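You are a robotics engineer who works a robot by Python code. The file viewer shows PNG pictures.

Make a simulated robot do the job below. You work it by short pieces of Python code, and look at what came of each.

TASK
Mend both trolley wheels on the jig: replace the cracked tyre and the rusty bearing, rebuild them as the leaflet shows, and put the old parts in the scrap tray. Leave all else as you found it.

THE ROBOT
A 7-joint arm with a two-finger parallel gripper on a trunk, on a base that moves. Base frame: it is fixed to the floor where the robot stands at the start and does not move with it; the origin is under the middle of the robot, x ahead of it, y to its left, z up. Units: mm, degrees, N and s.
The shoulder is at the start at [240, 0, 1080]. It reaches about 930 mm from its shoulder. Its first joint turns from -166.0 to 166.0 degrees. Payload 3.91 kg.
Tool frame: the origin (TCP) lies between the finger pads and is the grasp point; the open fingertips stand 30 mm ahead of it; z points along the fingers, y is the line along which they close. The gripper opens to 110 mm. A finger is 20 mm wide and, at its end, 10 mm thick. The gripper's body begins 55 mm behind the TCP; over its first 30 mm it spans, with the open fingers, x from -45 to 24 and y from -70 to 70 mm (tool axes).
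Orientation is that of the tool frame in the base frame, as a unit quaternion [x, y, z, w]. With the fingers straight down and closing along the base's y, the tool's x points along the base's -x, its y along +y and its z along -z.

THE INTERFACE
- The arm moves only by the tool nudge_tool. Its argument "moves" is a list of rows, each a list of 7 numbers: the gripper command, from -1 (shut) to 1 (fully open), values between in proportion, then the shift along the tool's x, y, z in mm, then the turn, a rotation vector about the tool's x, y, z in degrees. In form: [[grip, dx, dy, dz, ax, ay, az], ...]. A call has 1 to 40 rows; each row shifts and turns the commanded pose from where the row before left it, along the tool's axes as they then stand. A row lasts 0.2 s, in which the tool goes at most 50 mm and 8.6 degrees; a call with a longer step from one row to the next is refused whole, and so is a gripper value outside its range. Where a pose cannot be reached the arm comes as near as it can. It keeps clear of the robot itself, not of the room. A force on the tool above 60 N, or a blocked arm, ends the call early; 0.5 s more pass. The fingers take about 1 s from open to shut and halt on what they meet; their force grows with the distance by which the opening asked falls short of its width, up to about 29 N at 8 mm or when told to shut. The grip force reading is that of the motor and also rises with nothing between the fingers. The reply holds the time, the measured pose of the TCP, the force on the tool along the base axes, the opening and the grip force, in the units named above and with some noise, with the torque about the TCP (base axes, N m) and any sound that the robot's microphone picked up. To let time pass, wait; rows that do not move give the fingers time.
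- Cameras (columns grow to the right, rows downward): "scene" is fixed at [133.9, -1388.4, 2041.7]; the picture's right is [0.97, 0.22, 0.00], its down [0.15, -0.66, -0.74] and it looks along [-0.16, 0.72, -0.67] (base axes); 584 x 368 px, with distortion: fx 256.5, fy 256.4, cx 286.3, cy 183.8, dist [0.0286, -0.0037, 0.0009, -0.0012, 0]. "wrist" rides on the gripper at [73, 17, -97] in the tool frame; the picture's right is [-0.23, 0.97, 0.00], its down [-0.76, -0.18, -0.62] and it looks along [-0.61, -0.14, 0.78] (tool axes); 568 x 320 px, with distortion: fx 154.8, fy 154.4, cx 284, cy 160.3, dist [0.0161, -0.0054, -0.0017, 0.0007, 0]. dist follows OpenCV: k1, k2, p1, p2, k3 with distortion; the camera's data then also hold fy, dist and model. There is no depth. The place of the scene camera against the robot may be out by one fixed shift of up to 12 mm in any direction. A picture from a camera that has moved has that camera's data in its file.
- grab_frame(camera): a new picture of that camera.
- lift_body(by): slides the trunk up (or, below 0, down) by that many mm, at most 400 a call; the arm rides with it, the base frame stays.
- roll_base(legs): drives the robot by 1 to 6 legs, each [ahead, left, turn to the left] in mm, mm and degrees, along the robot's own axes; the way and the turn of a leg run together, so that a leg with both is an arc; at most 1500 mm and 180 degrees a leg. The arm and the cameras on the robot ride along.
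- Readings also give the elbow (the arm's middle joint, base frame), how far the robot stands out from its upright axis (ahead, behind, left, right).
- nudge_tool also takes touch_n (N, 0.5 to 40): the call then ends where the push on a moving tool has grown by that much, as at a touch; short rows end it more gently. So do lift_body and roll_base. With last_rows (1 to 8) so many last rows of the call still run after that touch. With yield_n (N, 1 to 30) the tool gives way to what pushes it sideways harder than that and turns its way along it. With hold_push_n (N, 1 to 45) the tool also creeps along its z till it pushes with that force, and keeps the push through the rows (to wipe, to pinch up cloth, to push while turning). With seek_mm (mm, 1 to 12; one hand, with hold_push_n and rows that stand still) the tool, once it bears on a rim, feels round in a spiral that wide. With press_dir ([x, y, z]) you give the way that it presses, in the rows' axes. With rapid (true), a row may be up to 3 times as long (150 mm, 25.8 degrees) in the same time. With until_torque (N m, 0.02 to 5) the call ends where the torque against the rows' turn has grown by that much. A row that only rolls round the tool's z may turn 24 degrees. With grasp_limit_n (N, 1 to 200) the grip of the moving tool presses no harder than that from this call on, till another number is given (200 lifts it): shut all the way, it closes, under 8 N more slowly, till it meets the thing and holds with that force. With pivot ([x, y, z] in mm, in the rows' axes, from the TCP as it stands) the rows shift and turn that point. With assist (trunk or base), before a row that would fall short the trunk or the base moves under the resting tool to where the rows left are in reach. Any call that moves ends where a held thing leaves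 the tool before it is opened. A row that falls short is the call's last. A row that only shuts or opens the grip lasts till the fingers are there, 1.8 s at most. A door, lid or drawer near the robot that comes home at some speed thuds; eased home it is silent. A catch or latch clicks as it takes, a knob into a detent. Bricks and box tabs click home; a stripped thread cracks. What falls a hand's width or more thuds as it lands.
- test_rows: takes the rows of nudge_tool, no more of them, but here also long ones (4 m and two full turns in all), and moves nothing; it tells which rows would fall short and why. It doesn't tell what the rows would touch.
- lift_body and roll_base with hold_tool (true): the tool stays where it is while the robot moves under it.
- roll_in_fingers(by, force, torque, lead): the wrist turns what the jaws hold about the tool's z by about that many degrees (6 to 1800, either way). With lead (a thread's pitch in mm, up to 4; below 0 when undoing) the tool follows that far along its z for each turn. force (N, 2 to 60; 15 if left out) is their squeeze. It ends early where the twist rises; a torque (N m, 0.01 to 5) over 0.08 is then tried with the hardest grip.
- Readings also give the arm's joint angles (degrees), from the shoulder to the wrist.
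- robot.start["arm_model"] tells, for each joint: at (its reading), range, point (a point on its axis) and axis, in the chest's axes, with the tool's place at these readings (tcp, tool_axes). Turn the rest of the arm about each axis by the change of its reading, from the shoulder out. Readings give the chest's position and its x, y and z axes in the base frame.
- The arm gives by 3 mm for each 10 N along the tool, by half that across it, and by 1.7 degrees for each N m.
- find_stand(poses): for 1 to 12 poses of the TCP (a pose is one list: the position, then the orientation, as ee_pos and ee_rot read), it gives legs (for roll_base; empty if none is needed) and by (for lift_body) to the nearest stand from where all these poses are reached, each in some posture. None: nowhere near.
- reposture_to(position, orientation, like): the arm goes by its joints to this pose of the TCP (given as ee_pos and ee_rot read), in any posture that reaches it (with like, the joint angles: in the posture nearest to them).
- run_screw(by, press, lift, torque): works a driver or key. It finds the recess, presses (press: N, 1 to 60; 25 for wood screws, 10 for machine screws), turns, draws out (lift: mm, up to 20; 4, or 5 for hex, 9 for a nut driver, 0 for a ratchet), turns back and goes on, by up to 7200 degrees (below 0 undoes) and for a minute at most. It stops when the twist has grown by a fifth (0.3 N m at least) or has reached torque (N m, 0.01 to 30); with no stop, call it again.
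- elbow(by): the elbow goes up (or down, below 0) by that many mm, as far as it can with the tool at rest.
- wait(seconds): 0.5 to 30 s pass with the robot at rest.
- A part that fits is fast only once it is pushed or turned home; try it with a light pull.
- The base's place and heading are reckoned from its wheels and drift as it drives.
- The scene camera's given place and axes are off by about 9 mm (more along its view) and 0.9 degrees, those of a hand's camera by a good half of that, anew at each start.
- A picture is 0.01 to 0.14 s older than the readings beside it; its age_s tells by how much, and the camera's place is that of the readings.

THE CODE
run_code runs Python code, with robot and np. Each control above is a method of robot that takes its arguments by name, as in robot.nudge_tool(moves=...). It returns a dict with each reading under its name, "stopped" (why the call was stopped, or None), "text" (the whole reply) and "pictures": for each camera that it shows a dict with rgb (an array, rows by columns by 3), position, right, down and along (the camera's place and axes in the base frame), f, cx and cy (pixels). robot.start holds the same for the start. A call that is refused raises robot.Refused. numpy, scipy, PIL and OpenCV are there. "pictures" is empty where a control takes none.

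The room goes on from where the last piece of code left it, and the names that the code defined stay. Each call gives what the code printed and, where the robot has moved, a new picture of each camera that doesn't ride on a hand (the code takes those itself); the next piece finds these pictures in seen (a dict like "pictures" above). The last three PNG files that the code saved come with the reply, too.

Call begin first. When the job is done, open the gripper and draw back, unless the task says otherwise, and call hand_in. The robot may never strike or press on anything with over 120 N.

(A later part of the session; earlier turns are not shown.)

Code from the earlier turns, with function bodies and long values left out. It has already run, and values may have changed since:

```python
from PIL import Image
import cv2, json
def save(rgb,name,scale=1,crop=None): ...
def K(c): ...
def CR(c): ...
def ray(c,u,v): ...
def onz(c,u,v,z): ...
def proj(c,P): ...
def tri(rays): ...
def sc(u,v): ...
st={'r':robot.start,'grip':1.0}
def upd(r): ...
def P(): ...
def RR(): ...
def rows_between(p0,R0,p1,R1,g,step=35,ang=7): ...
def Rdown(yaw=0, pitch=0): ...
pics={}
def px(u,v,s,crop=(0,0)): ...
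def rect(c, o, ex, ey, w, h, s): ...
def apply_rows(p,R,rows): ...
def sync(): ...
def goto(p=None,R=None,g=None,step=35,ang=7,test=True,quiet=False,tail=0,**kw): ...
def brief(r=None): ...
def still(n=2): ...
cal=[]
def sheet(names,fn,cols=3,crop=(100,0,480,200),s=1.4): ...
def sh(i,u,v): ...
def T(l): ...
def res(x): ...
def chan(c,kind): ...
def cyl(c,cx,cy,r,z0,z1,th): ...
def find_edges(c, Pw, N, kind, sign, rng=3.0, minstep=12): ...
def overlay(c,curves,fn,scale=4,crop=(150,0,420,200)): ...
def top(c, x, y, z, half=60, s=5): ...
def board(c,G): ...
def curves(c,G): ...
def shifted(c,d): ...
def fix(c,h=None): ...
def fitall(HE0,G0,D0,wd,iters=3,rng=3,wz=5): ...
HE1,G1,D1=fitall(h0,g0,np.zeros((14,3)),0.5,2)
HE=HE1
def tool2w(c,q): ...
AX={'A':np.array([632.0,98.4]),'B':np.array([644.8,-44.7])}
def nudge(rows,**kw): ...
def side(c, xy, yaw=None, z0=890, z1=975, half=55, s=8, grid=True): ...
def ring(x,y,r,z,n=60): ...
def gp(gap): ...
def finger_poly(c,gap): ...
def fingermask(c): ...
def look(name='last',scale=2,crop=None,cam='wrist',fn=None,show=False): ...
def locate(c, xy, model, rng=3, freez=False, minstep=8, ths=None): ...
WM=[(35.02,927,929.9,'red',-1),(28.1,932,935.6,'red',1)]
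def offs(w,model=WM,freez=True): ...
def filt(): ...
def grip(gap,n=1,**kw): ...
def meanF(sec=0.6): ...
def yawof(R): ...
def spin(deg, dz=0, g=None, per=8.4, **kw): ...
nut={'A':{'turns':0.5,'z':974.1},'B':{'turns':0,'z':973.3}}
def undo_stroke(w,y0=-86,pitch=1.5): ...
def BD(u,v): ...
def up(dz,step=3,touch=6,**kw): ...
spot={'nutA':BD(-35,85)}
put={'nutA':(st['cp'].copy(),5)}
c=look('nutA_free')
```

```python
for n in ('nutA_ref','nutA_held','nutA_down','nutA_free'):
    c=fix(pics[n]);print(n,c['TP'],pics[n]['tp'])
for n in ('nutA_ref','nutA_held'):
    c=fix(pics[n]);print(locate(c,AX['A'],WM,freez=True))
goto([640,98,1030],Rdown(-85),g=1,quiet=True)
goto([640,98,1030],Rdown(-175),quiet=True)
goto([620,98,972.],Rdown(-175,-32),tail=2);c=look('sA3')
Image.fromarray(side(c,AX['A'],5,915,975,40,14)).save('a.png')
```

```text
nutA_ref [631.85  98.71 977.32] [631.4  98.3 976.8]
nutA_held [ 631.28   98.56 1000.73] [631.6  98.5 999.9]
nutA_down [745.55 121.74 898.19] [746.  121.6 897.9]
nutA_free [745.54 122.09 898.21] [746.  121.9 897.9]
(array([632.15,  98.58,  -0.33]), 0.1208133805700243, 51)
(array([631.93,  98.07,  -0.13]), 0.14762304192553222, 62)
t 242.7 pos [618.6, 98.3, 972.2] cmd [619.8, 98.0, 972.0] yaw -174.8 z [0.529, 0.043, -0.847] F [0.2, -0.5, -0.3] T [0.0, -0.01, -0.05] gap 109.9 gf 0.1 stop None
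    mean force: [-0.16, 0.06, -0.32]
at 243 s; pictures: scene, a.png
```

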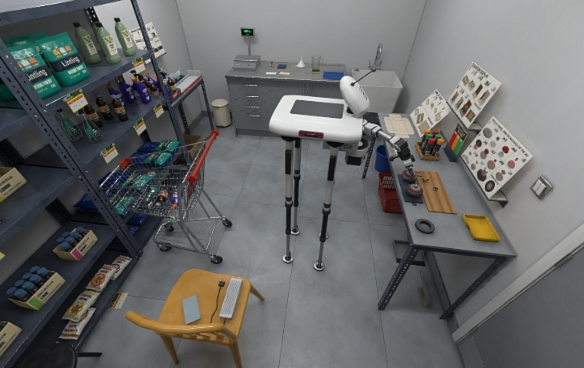

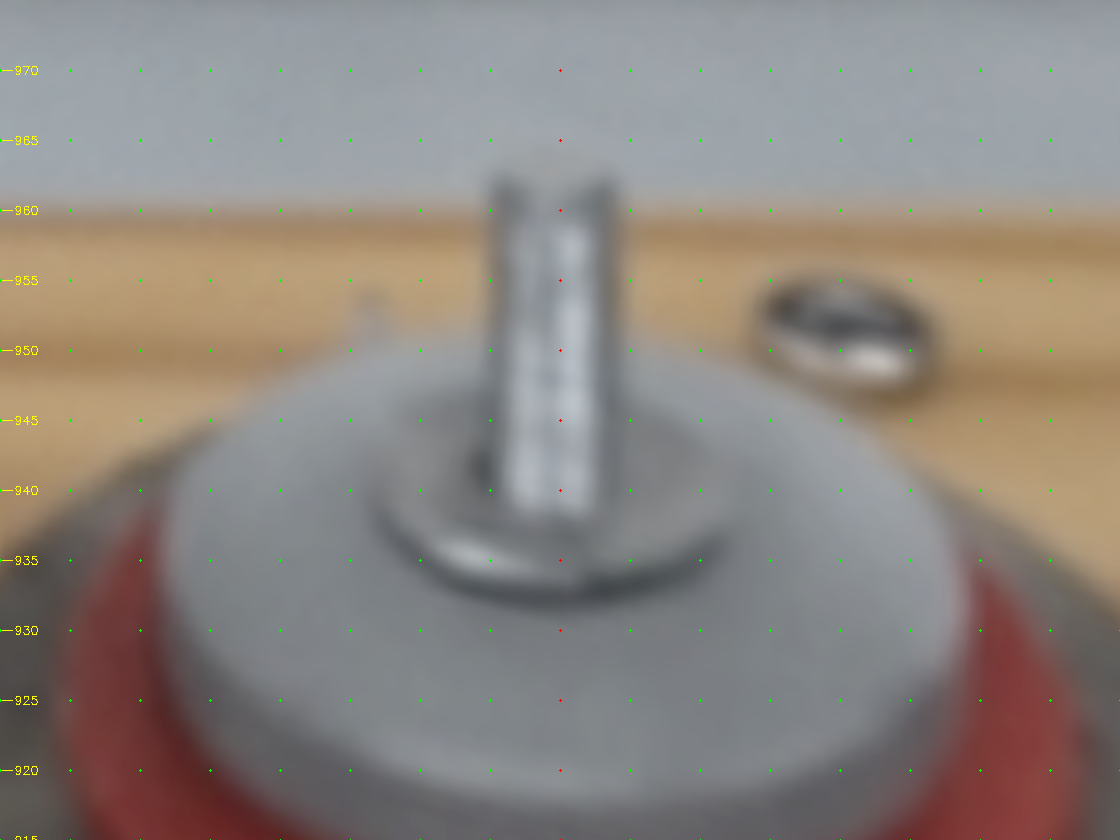

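```python
def topg(c,x,y,z,half=40,s=8,g=10,gam=0.8):
    im=top(c,x,y,z,half,s);im=np.ascontiguousarray((255*(im/255.)**gam).astype(np.uint8))
    for a in np.arange(-(half//g)*g,half+.1,g):
        for b in np.arange(-(half//g)*g,half+.1,g):
            cv2.circle(im,(int((half+a)*s),int((half+b)*s)),1 if (a or b) else 2,(0,255,0) if (a or b) else (255,0,0),-1)
    return im
ims=[topg(fix(pics[n]),715,185,872,40,6) for n in ('r1','nutA_free','c1','c13')]
Image.fromarray(np.vstack([np.hstack(ims[:2]),np.hstack(ims[2:])])).save('a.png')
goto([635,98,1020],Rdown(-175),g=gp(38))
```

```text
t 244.5 pos [634.7, 96.4, 1019.5] cmd [635.0, 97.8, 1019.9] yaw -174.8 z [0.0, 0.0, -1.0] F [-0.7, -0.7, 0.1] T [-0.01, 0.0, 0.02] gap 37.7 gf 0.0 stop None
at 245 s; pictures: scene, a.png
```

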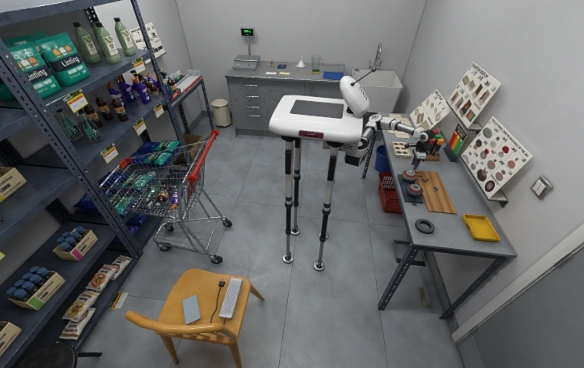

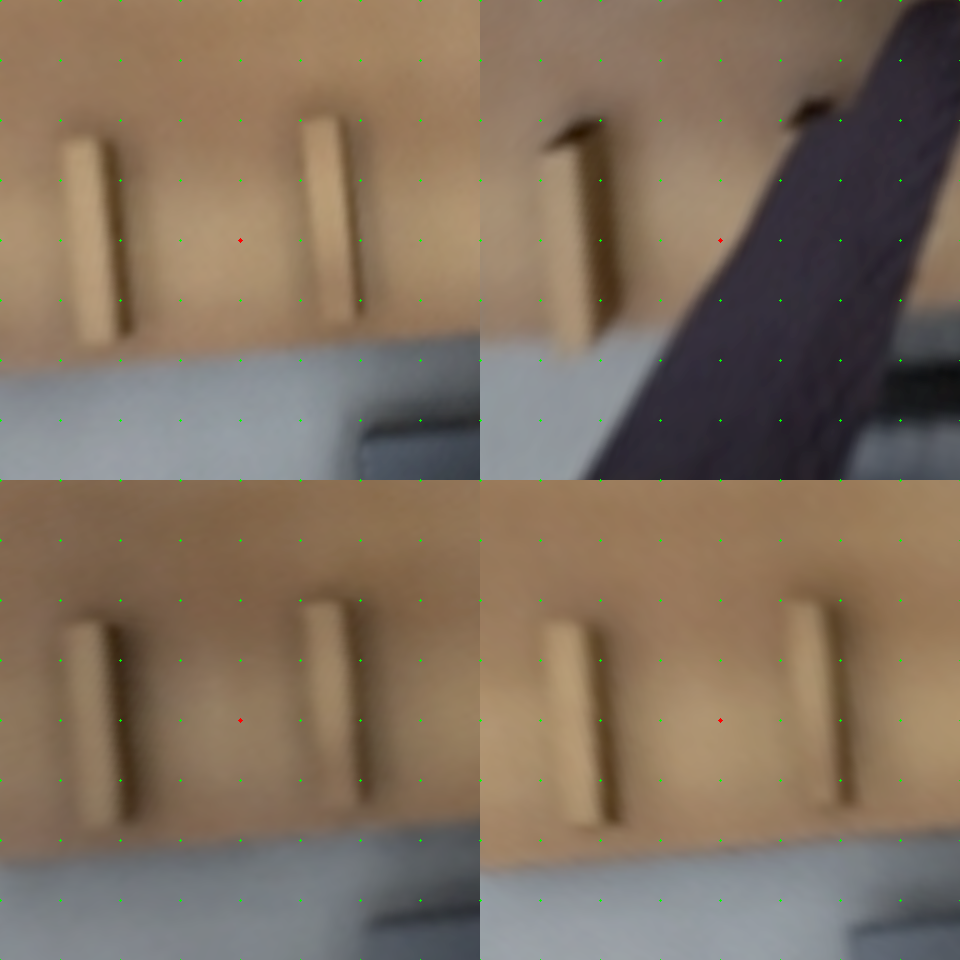

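```python
ims=[]
for k,y in enumerate((-175,-85,5,95)):
    goto([*AX['A'],1000],Rdown(y),g=gp(62),quiet=True)
    goto([*AX['A'],980],tail=2,quiet=True)
    c=look('axA%d'%k);x,e,n=locate(c,AX['A'],WM,freez=True);print(y,st['cp'],c['TP'],x,e,n)
    c2=shifted(c,-np.r_[x[:2]-AX['A'],x[2]])
    im=topg(c2,*AX['A'],962,15,16,5);cv2.circle(im,(240,240),int(4.75*16),(255,255,0),1);ims.append(im)
Image.fromarray(np.vstack([np.hstack(ims[:2]),np.hstack(ims[2:])])).save('a.png')
```

```text
-175 [631.82  98.23 980.09] [630.47  97.4  980.52] [632.08  99.25   0.46] 0.11022631943943065 65
-85 [631.99  98.31 980.09] [632.04  97.61 980.96] [631.47  99.19   0.34] 0.10234460496945162 67
5 [631.97  98.32 979.98] [632.29  97.67 980.35] [632.31  97.74  -0.94] 0.13566893701558425 79
95 [632.09  98.35 979.91] [633.06  98.57 979.14] [632.99  99.01  -0.79] 0.18022823313505296 78
at 257 s; pictures: scene, a.png
```

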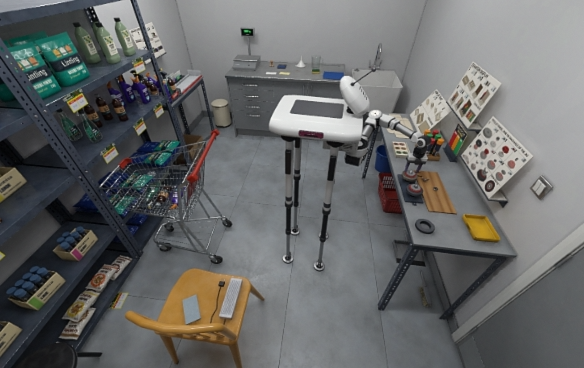

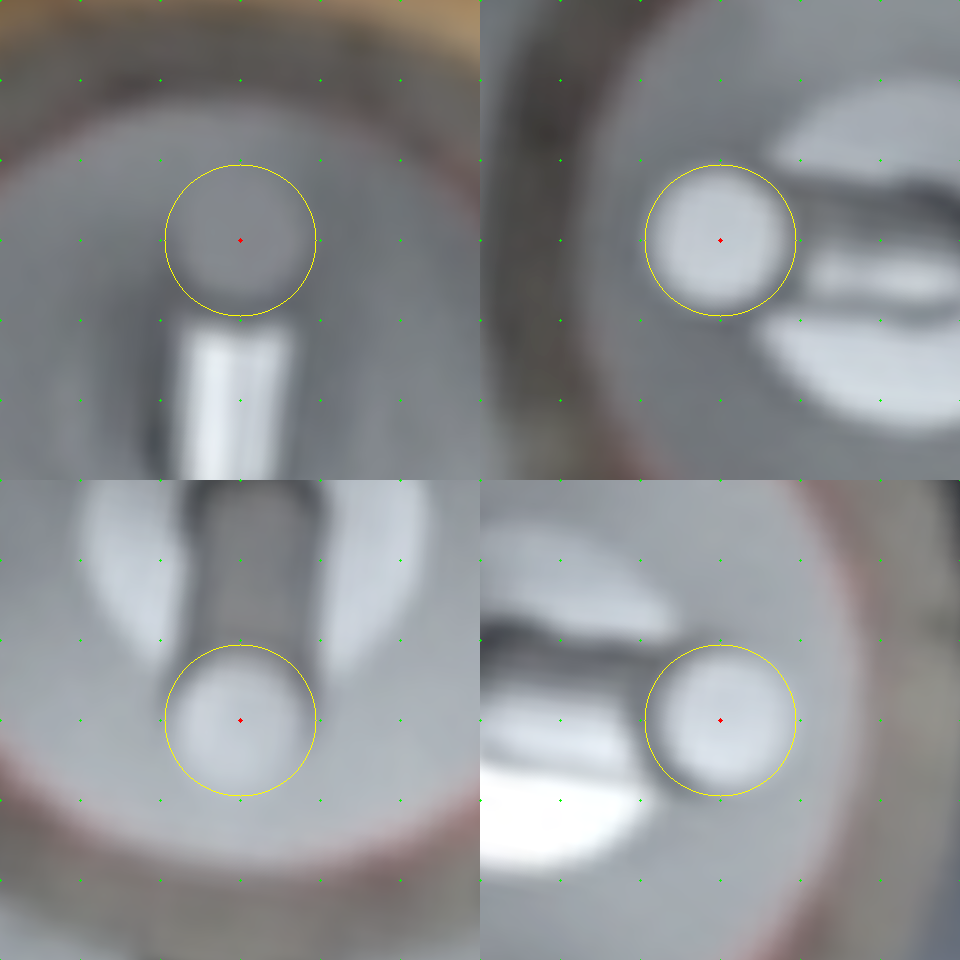

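```python
def vis(xy,model,apply=True,rng=3,quiet=False):
    c=look();x,e,n=locate(c,xy,model,rng=rng,freez=True)
    true=c['TP']-np.r_[x[:2]-xy,x[2]]
    if not quiet: print('  vis true',true,'cmd',st['cp'],'fit',round(e,2),n)
    if apply and e<0.3 and n>=25 and np.linalg.norm(true-st['cp'])<8:
        st['cp']=true.copy(); st['var']=0.02; st['lastp']=true.copy()
    return true
def down(z,touch=2,step=1,**kw):
    return goto([*st['cp'][:2],z],step=step,touch_n=touch,test=False,**kw)
def shot(fn='a.png',name='last',s=6,crop=(190,40,390,200)):
    c=look(name);save(c['rgb'],fn,s,crop);return c
goto([*AX['A'],985],Rdown(5),g=gp(36),tail=2,quiet=True)
vis(AX['A'],WM)
goto([*AX['A'],974],tail=2,quiet=True)
vis(AX['A'],WM)
goto([*AX['A'],972],tail=1,quiet=True)
down(962)
print(meanF());vis(AX['A'],WM)
grip(0,2);brief()
shot('a.png','washA_ref')
up(4,1)
shot('b.png');
```

```text
vis true [632.3   97.61 985.18] cmd [632.05  98.32 984.9 ] fit 0.17 57
  vis true [631.25  98.46 973.98] cmd [631.97  98.41 973.96] fit 0.18 45
t 262.9 pos [632.1, 98.8, 969.5] cmd [632.0, 98.4, 969.5] yaw 5.2 z [-0.0, 0.002, -1.0] F [0.3, -0.1, 1.0] T [0.01, 0.01, -0.03] gap 35.5 gf 0.1 stop stopped in row 4: the force on the tool changed by as much as was asked; the commanded pose now lies on the row's line, as far along as the tool got
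    stopped in row 4: the force on the tool changed by as much as was asked; the commanded pose now lies on the row's line, as far along as the tool got
[-0.26  0.04  0.32]
  vis true [632.94  98.74 970.81] cmd [632.   98.4 969.5] fit 0.21 43
t 264.4 pos [632.0, 98.8, 969.7] cmd [632.9, 98.7, 970.8] yaw 5.2 z [-0.0, 0.002, -1.0] F [0.2, 0.4, -0.2] T [-0.01, 0.01, 0.01] gap 24.7 gf 28.8 stop None
    mean force: [-0.25, 0.18, 0.35]
t 265.5 pos [632.0, 98.0, 974.1] cmd [632.9, 98.7, 974.8] yaw 5.2 z [-0.0, 0.002, -1.0] F [0.4, -0.3, 0.5] T [-0.01, 0.0, -0.03] gap 24.7 gf 29.2 stop None
at 266 s; pictures: scene, a.png, b.png
```

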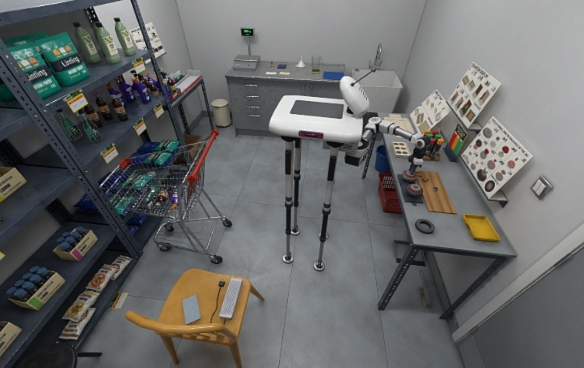

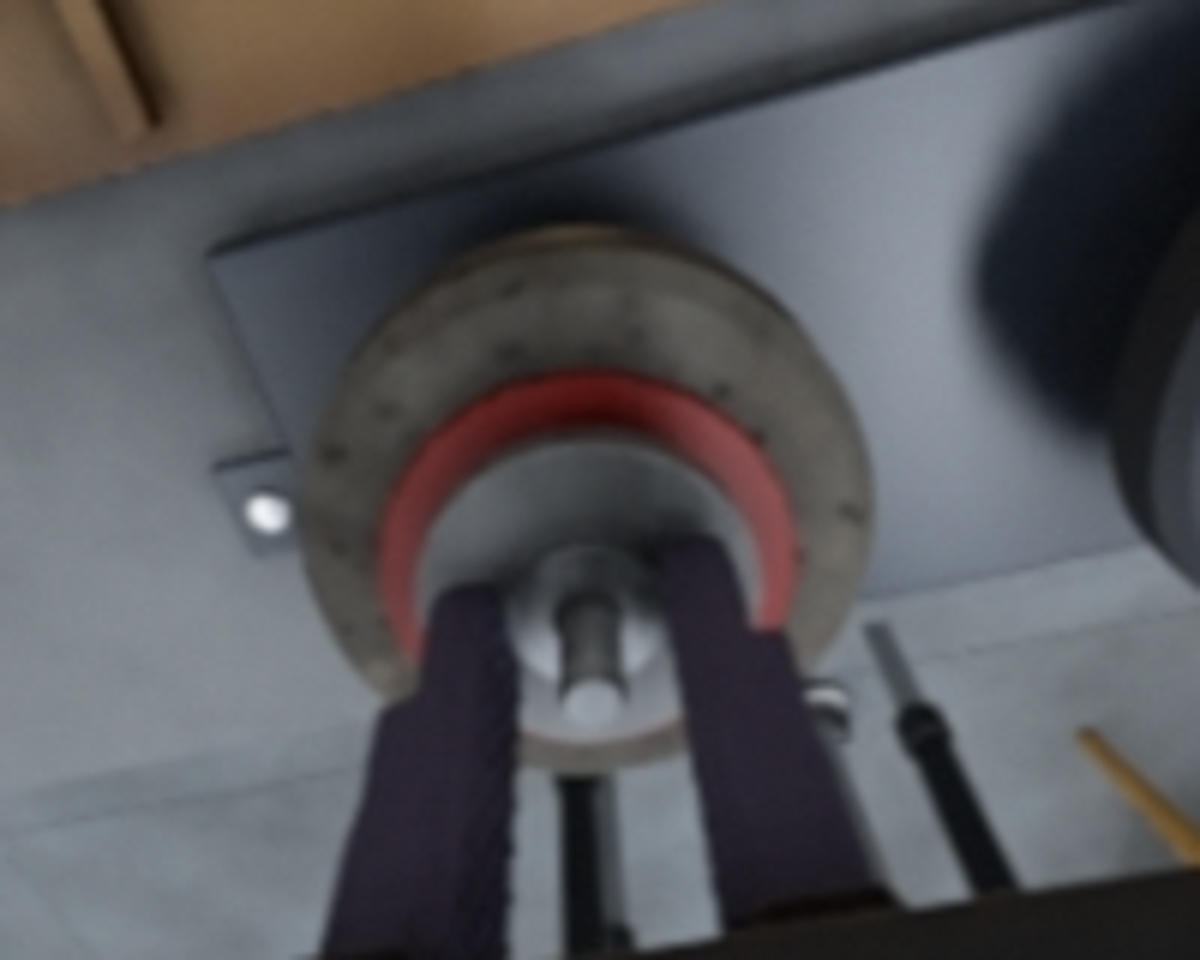

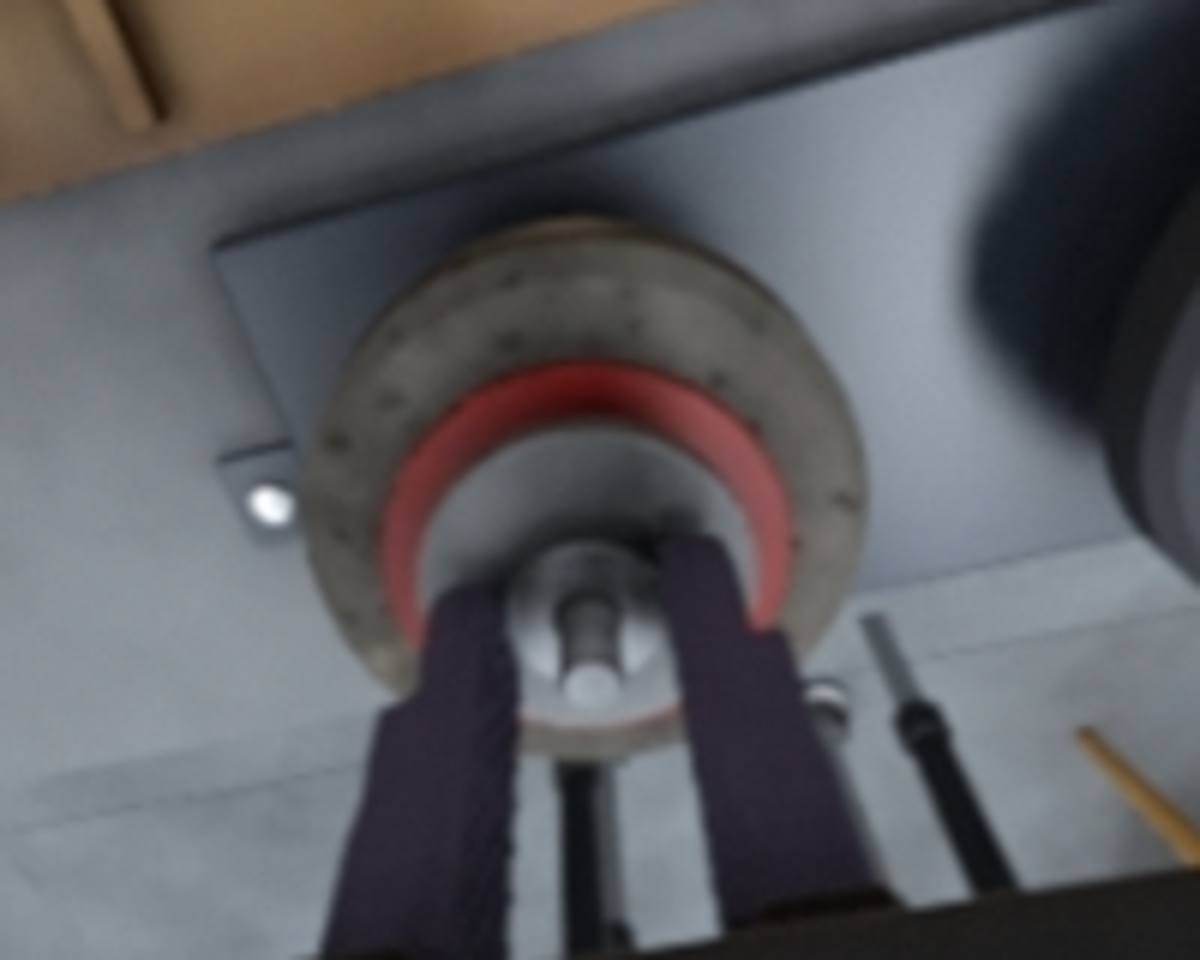

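```python
up(26,2,4)
shot('a.png','washA_held')
goto(st['cp']+[0,0,20],quiet=True)
cal0=list(cal);cal=cal0+['sA1','sB1','sA3','axA0','axA1','axA2','axA3']
HE2,G2,D2=fitall(HE,G1,np.zeros((len(cal),3)),0.7,2,wz=0.01)
print(HE2,G2);print(D2[14:])
```

```text
t 268.4 pos [633.3, 98.8, 999.8] cmd [632.9, 98.7, 1000.8] yaw 5.2 z [0.0, 0.0, -1.0] F [1.5, 0.8, -0.7] T [-0.03, -0.03, 0.06] gap 24.7 gf 29.2 stop None
0 0.15510701309977754 3488
1 0.15426968886172165 3460
[ 4.84 -2.52 -2.86  0.08  0.07  0.5 ] [632.11  98.66 644.65 -44.78  35.07 929.33 931.73  27.93 933.41 938.89 787.49  39.85   4.97  79.72 199.45 865.41 868.26]
[[-0.51  0.29  0.83]
 [-0.13  0.03  0.86]
 [ 0.21 -0.01  0.14]
 [-0.11 -0.41 -0.53]
 [ 0.46 -0.7  -0.45]
 [-0.05  0.75  0.54]
 [-0.77 -0.29  0.51]]
at 269 s; pictures: scene, a.png
```

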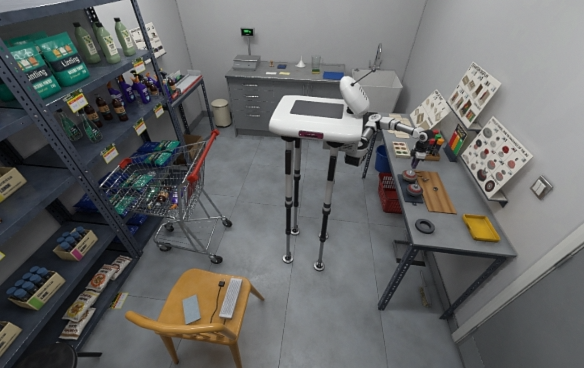

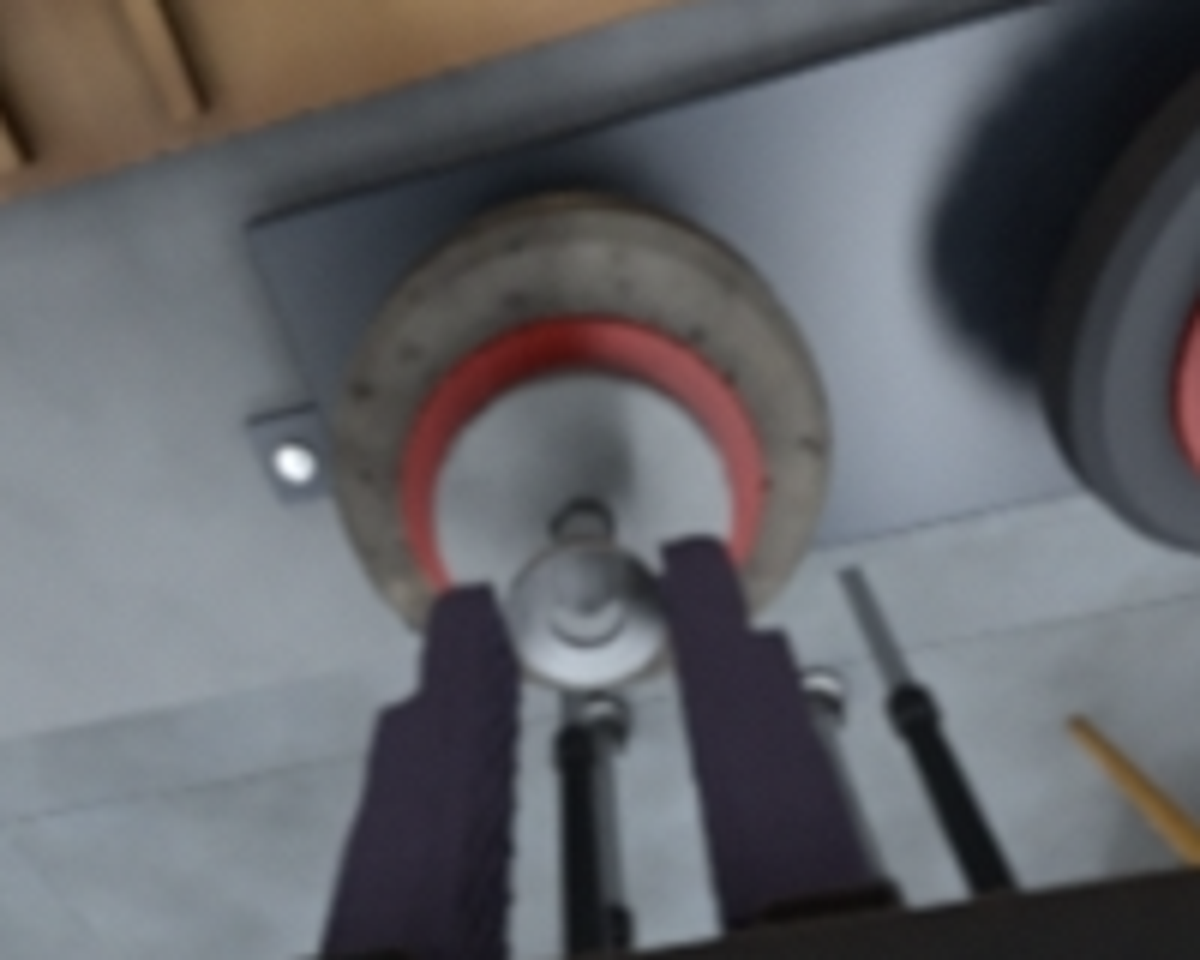

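```python
HE=HE2;AX={'A':np.array([632.1,98.65]),'B':np.array([644.65,-44.8])}
FL=(35.07,929.3,931.7,'red',-1);WM=[FL,(27.93,933.4,938.9,'red',1)]
spot['washA']=np.array([714.8,210.0]);spot['washB']=np.array([718.3,170.0])
goto([*spot['washA'],1020],Rdown(5),quiet=True)
goto([*spot['washA'],925],step=25,tail=2)
c=look();im=topg(c,*spot['washA'],873.5,30,10,5)
Image.fromarray(im).save('a.png')
```

```text
t 271.6 pos [714.7, 210.4, 923.9] cmd [714.8, 210.0, 925.0] yaw 5.2 z [-0.0, 0.002, -1.0] F [-0.6, 0.7, 0.3] T [0.04, 0.01, -0.02] gap 24.7 gf 29.0 stop None
    mean force: [0.32, 0.53, -0.59]
at 272 s; pictures: scene, a.png
```

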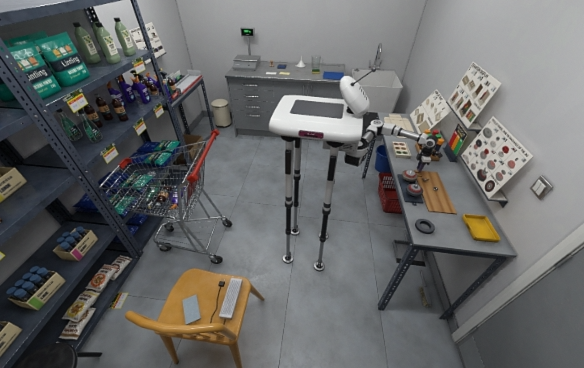

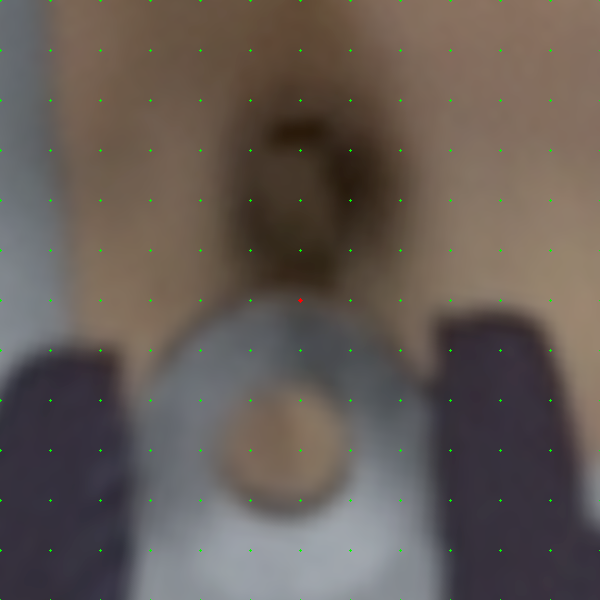

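```python
spot['washA']=np.array([714.8,209.5])
goto([*spot['washA'],910],step=5,quiet=True)
down(899,1.5)
print(meanF())
put['washA']=(st['cp'].copy(),5)
grip(36,2)
goto(st['cp']+[0,0,25],step=10,tail=1)
c=look('washA_rest');Image.fromarray(topg(c,*spot['washA'],876.5,30,10,5)).save('a.png')
goto(st['cp']+[0,0,85],quiet=True)
goto([*AX['A'],1010],Rdown(5),g=gp(68),quiet=True)
goto([*AX['A'],975],tail=2,step=20);vis(AX['A'],WM)
shot('b.png');
```

```text
t 274.0 pos [715.0, 210.4, 906.6] cmd [714.7, 209.5, 906.6] yaw 5.2 z [-0.0, 0.002, -1.0] F [-0.2, 0.9, 0.8] T [-0.03, 0.0, -0.03] gap 24.7 gf 29.0 stop stopped in row 5: the force on the tool changed by as much as was asked; the commanded pose now lies on the row's line, as far along as the tool got
    stopped in row 5: the force on the tool changed by as much as was asked; the commanded pose now lies on the row's line, as far along as the tool got
[ 0.09 -0.07  0.16]
t 276.8 pos [714.7, 209.6, 931.5] cmd [714.8, 209.7, 931.6] yaw 5.2 z [0.0, 0.0, -1.0] F [0.2, 0.8, -0.1] T [0.01, -0.02, 0.0] gap 35.9 gf 0.0 stop None
t 279.9 pos [631.2, 97.8, 974.8] cmd [632.0, 98.5, 975.0] yaw 5.0 z [-0.004, -0.004, -1.0] F [0.8, 0.2, 0.8] T [-0.02, 0.0, -0.03] gap 67.7 gf 0.1 stop None
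    mean force: [0.41, -0.04, 0.09]
  vis true [631.98  97.93 975.73] cmd [631.97  98.53 974.97] fit 0.26 78
at 280 s; pictures: scene, a.png, b.png
```

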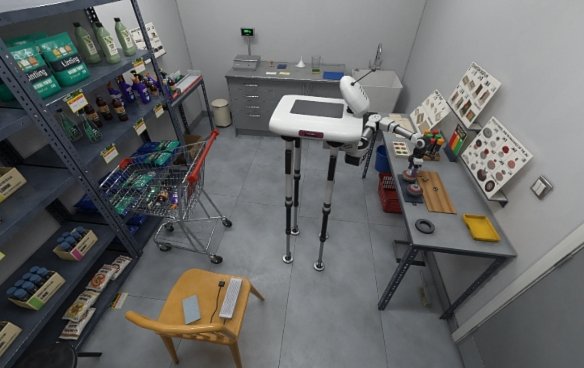

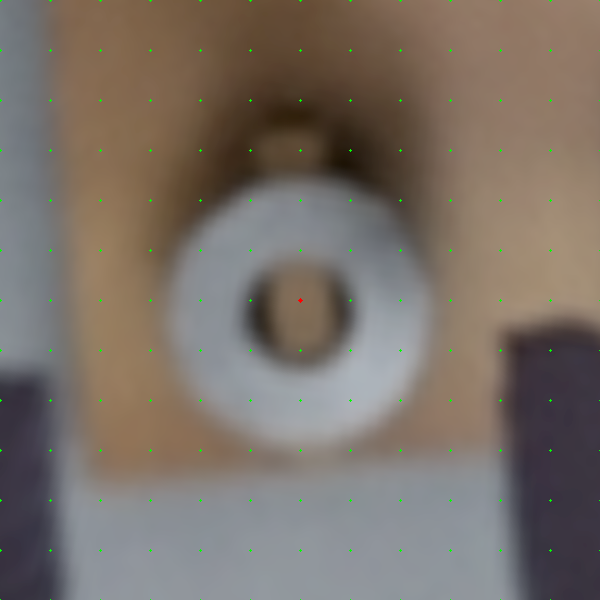

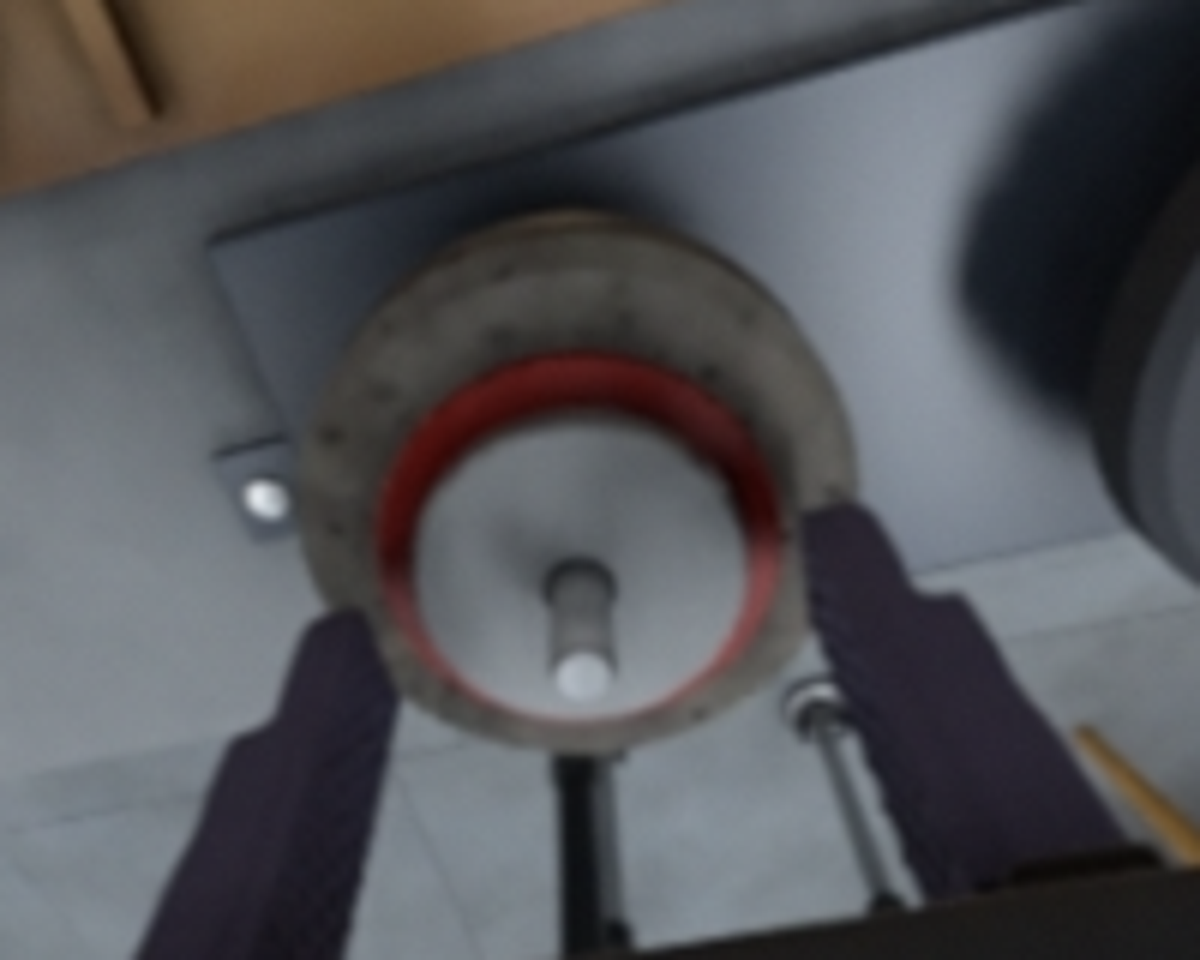

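```python
goto([*AX['A'],968],step=4,tail=1,quiet=True)
down(958,2)
zt=st['cp'][2]
goto([*AX['A'],zt+1.5],tail=1,test=False)
vis(AX['A'],WM)
grip(0,2);brief()
shot('a.png','guardA_ref')
up(36,2,5)
shot('b.png','guardA_held');
```

```text
t 282.9 pos [631.2, 98.8, 959.6] cmd [632.1, 98.7, 959.6] yaw 5.0 z [-0.004, -0.004, -1.0] F [0.8, 0.7, 0.8] T [-0.02, -0.01, 0.01] gap 67.7 gf 0.1 stop stopped in row 9: the force on the tool changed by as much as was asked; the commanded pose now lies on the row's line, as far along as the tool got
    stopped in row 9: the force on the tool changed by as much as was asked; the commanded pose now lies on the row's line, as far along as the tool got
t 283.4 pos [630.8, 99.7, 961.8] cmd [631.7, 98.9, 961.3] yaw 5.0 z [-0.004, -0.004, -1.0] F [0.7, 0.3, 0.6] T [0.01, 0.0, -0.01] gap 67.7 gf 0.1 stop None
  vis true [631.7   99.41 961.89] cmd [631.74  98.94 961.29] fit 0.29 53
t 284.6 pos [630.8, 99.6, 962.1] cmd [631.7, 99.4, 961.9] yaw 5.0 z [-0.004, -0.004, -1.0] F [0.3, 0.0, -0.1] T [-0.03, -0.01, 0.01] gap 54.9 gf 28.8 stop None
    mean force: [0.15, -0.07, -0.05]
t 288.6 pos [630.6, 100.3, 997.8] cmd [631.7, 99.4, 997.9] yaw 5.0 z [-0.004, -0.004, -1.0] F [0.1, 0.1, -1.0] T [0.01, 0.02, -0.01] gap 54.9 gf 28.4 stop None
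at 289 s; pictures: scene, a.png, b.png
```

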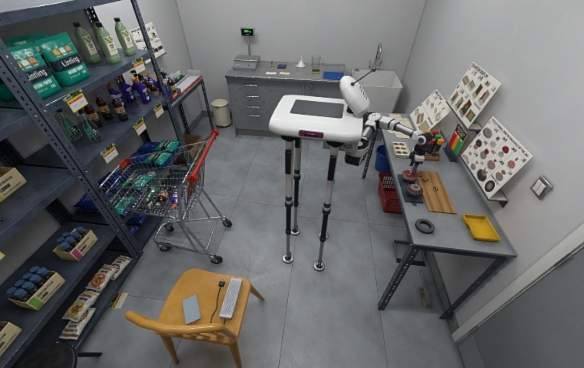

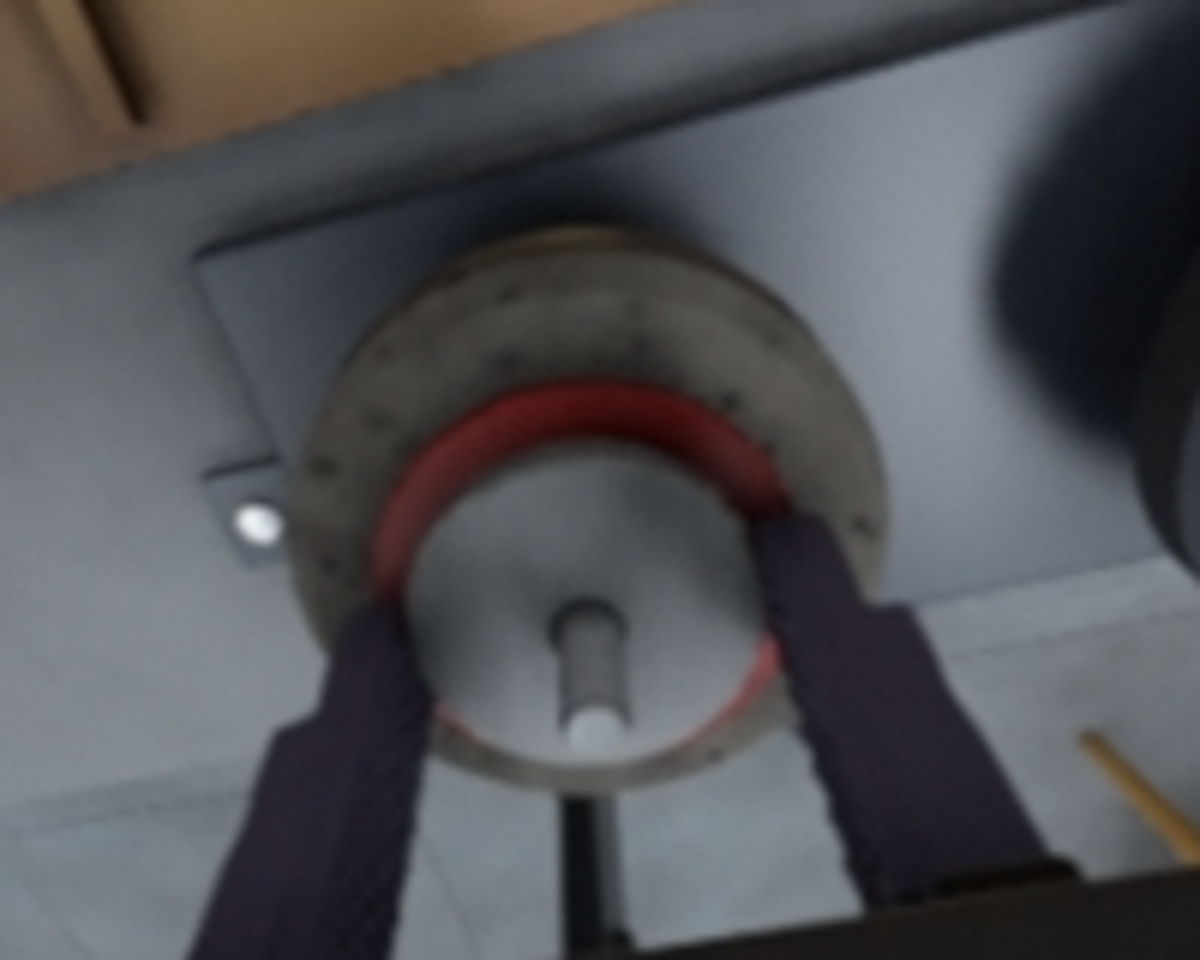

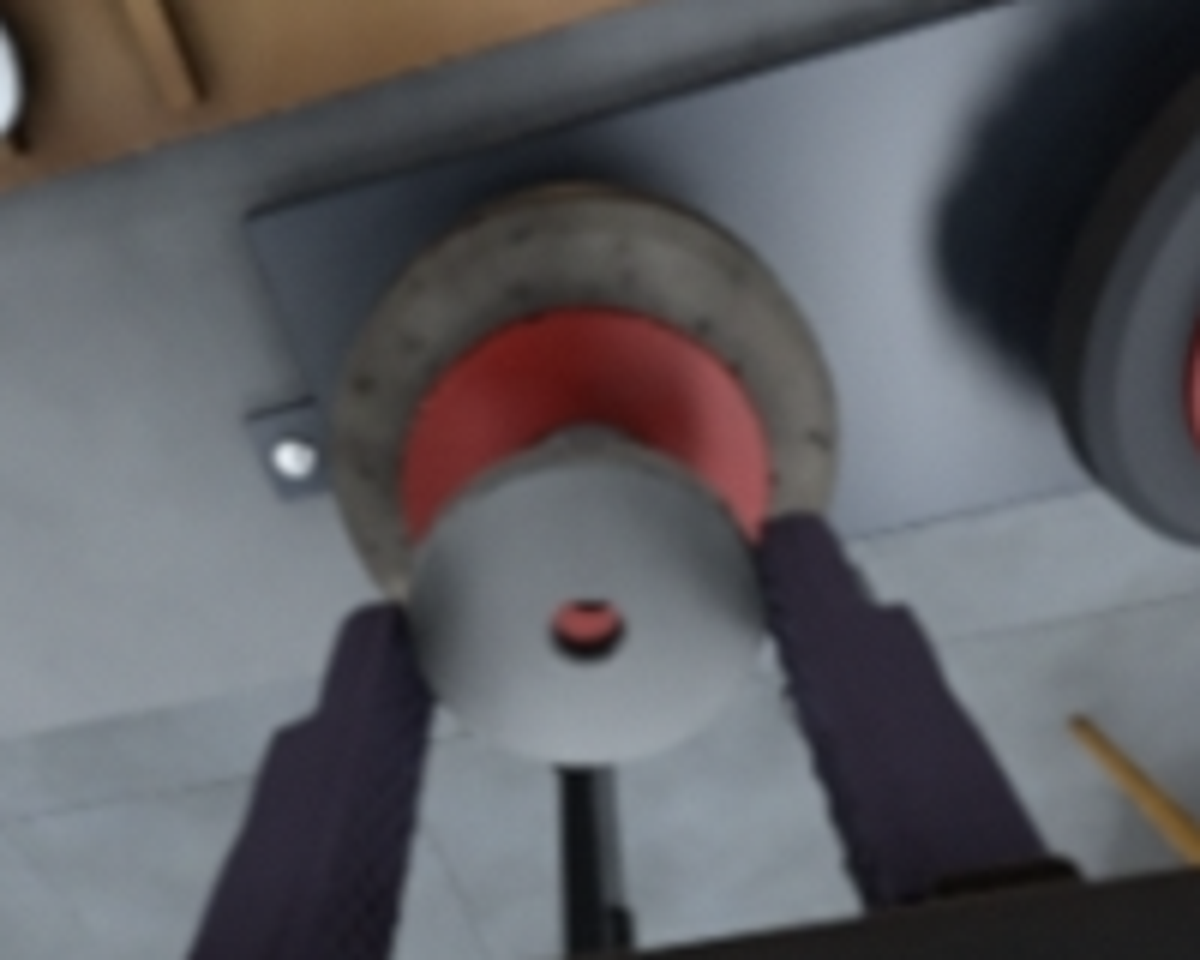

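```python
def setdown(name,xy,yaw,zt,opening,safe=1025,touch=2):
    goto([*st['cp'][:2],max(safe,st['cp'][2])],quiet=True,step=20)
    goto([*xy,safe],Rdown(yaw),quiet=True,step=25)
    goto([*xy,zt+6],step=25,tail=1,quiet=True)
    r=down(zt-6,touch)
    if not r['stopped']: raise RuntimeError('no touch')
    put[name]=(st['cp'].copy(),yaw);spot[name]=np.array(xy,float)
    look(name+'_down')
    grip(opening,2)
    c=look(name+'_free')
    goto(st['cp']+[0,0,35],step=10,tail=1,quiet=True)
    c=look(name+'_rest')
    goto([*xy,safe],quiet=True)
    return c
c=setdown('guardA',BD(42,160),5,897.5,70)
save(c['rgb'],'a.png',4,(130,0,450,200))
goto([640,98,1030],Rdown(-85),g=1,quiet=True)
goto([640,98,1030],Rdown(-175),quiet=True)
goto([620,98,972.],Rdown(-175,-32),tail=2);c=look('sA4')
Image.fromarray(side(c,AX['A'],5,900,975,55,11)).save('b.png')
```

```text
t 295.1 pos [813.9, 202.6, 898.0] cmd [814.8, 203.1, 898.0] yaw 5.0 z [-0.004, -0.004, -1.0] F [0.7, 0.1, 0.7] T [-0.01, 0.01, 0.0] gap 54.9 gf 29.3 stop stopped in row 8: the force on the tool changed by as much as was asked; the commanded pose now lies on the row's line, as far along as the tool got
    stopped in row 8: the force on the tool changed by as much as was asked; the commanded pose now lies on the row's line, as far along as the tool got
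t 306.3 pos [620.0, 97.7, 970.7] cmd [620.0, 98.0, 971.8] yaw -175.1 z [0.531, 0.05, -0.846] F [0.1, 0.9, 0.1] T [0.04, 0.0, -0.05] gap 110.1 gf 0.1 stop None
    mean force: [0.17, -0.01, -0.44]
at 306 s; pictures: scene, a.png, b.png
```

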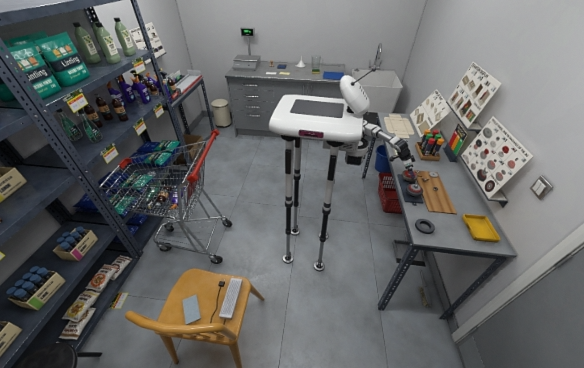

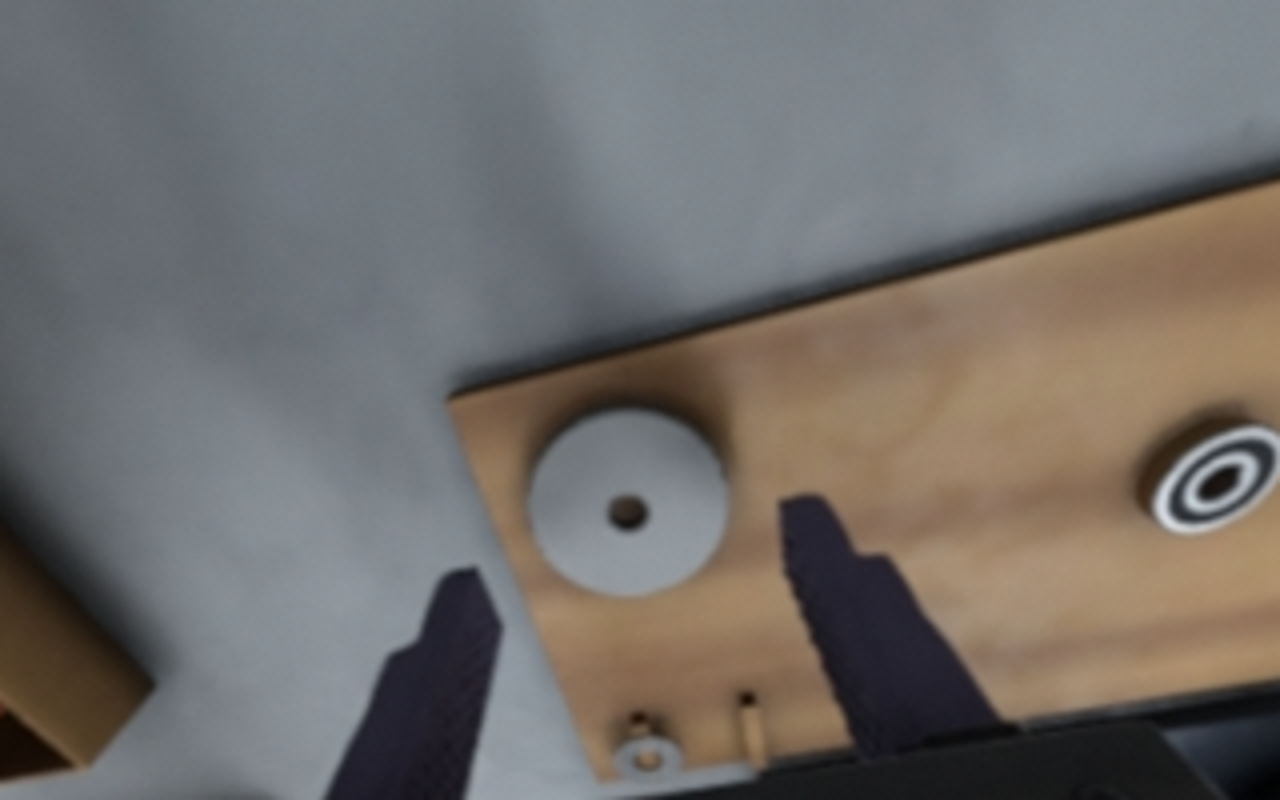

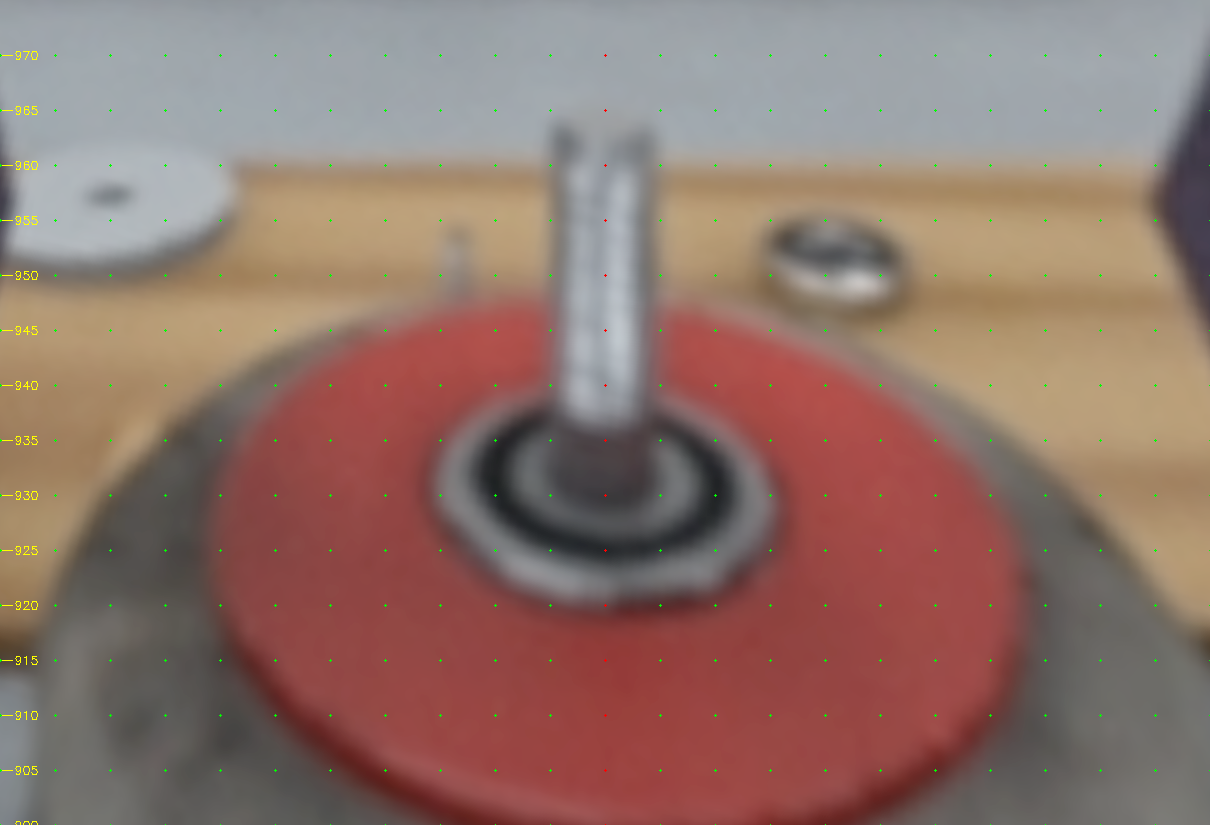

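```python
goto([635,98,1020],Rdown(-175),g=gp(80),quiet=True)
goto([*AX['A'],1010],Rdown(-85),quiet=True)
goto([*AX['A'],1000],Rdown(5),quiet=True)
goto([*AX['A'],975],tail=2,step=20,quiet=True);vis(AX['A'],[FL])
goto([*AX['A'],963],step=4,tail=2,quiet=True);vis(AX['A'],[FL])
down(952,2.5);print(meanF())
vis(AX['A'],[FL],apply=False)
grip(0,2);brief()
shot('a.png','hubA_ref')
up(5,1,6);print(meanF())
shot('b.png');
```

```text
vis true [633.18  99.87 975.26] cmd [631.95  98.81 974.82] fit 0.1 48
  vis true [632.36  98.45 963.38] cmd [632.09  98.62 962.94] fit 0.13 48
t 318.3 pos [630.5, 98.9, 957.1] cmd [632.4, 98.4, 957.1] yaw 4.8 z [-0.002, -0.0, -1.0] F [-1.0, -0.1, 0.8] T [0.03, -0.03, -0.02] gap 80.1 gf 0.1 stop stopped in row 9: the force on the tool changed by as much as was asked; the commanded pose now lies on the row's line, as far along as the tool got
    stopped in row 9: the force on the tool changed by as much as was asked; the commanded pose now lies on the row's line, as far along as the tool got
[-0.15  0.1   0.34]
  vis true [631.3   98.51 957.74] cmd [632.36  98.45 957.1 ] fit 0.16 45
t 320.0 pos [630.5, 98.9, 957.1] cmd [631.8, 98.6, 957.1] yaw 4.8 z [-0.004, -0.0, -1.0] F [-0.1, -0.4, 0.2] T [-0.01, 0.01, -0.02] gap 68.9 gf 29.1 stop None
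    mean force: [-0.01, -0.03, 0.5]
t 321.4 pos [631.6, 98.0, 961.0] cmd [631.8, 98.4, 961.9] yaw 4.8 z [-0.004, -0.0, -1.0] F [0.6, 0.1, -0.7] T [-0.02, 0.03, -0.01] gap 68.9 gf 29.4 stop None
[-0.54  0.25 -0.42]
at 322 s; pictures: scene, a.png, b.png
```

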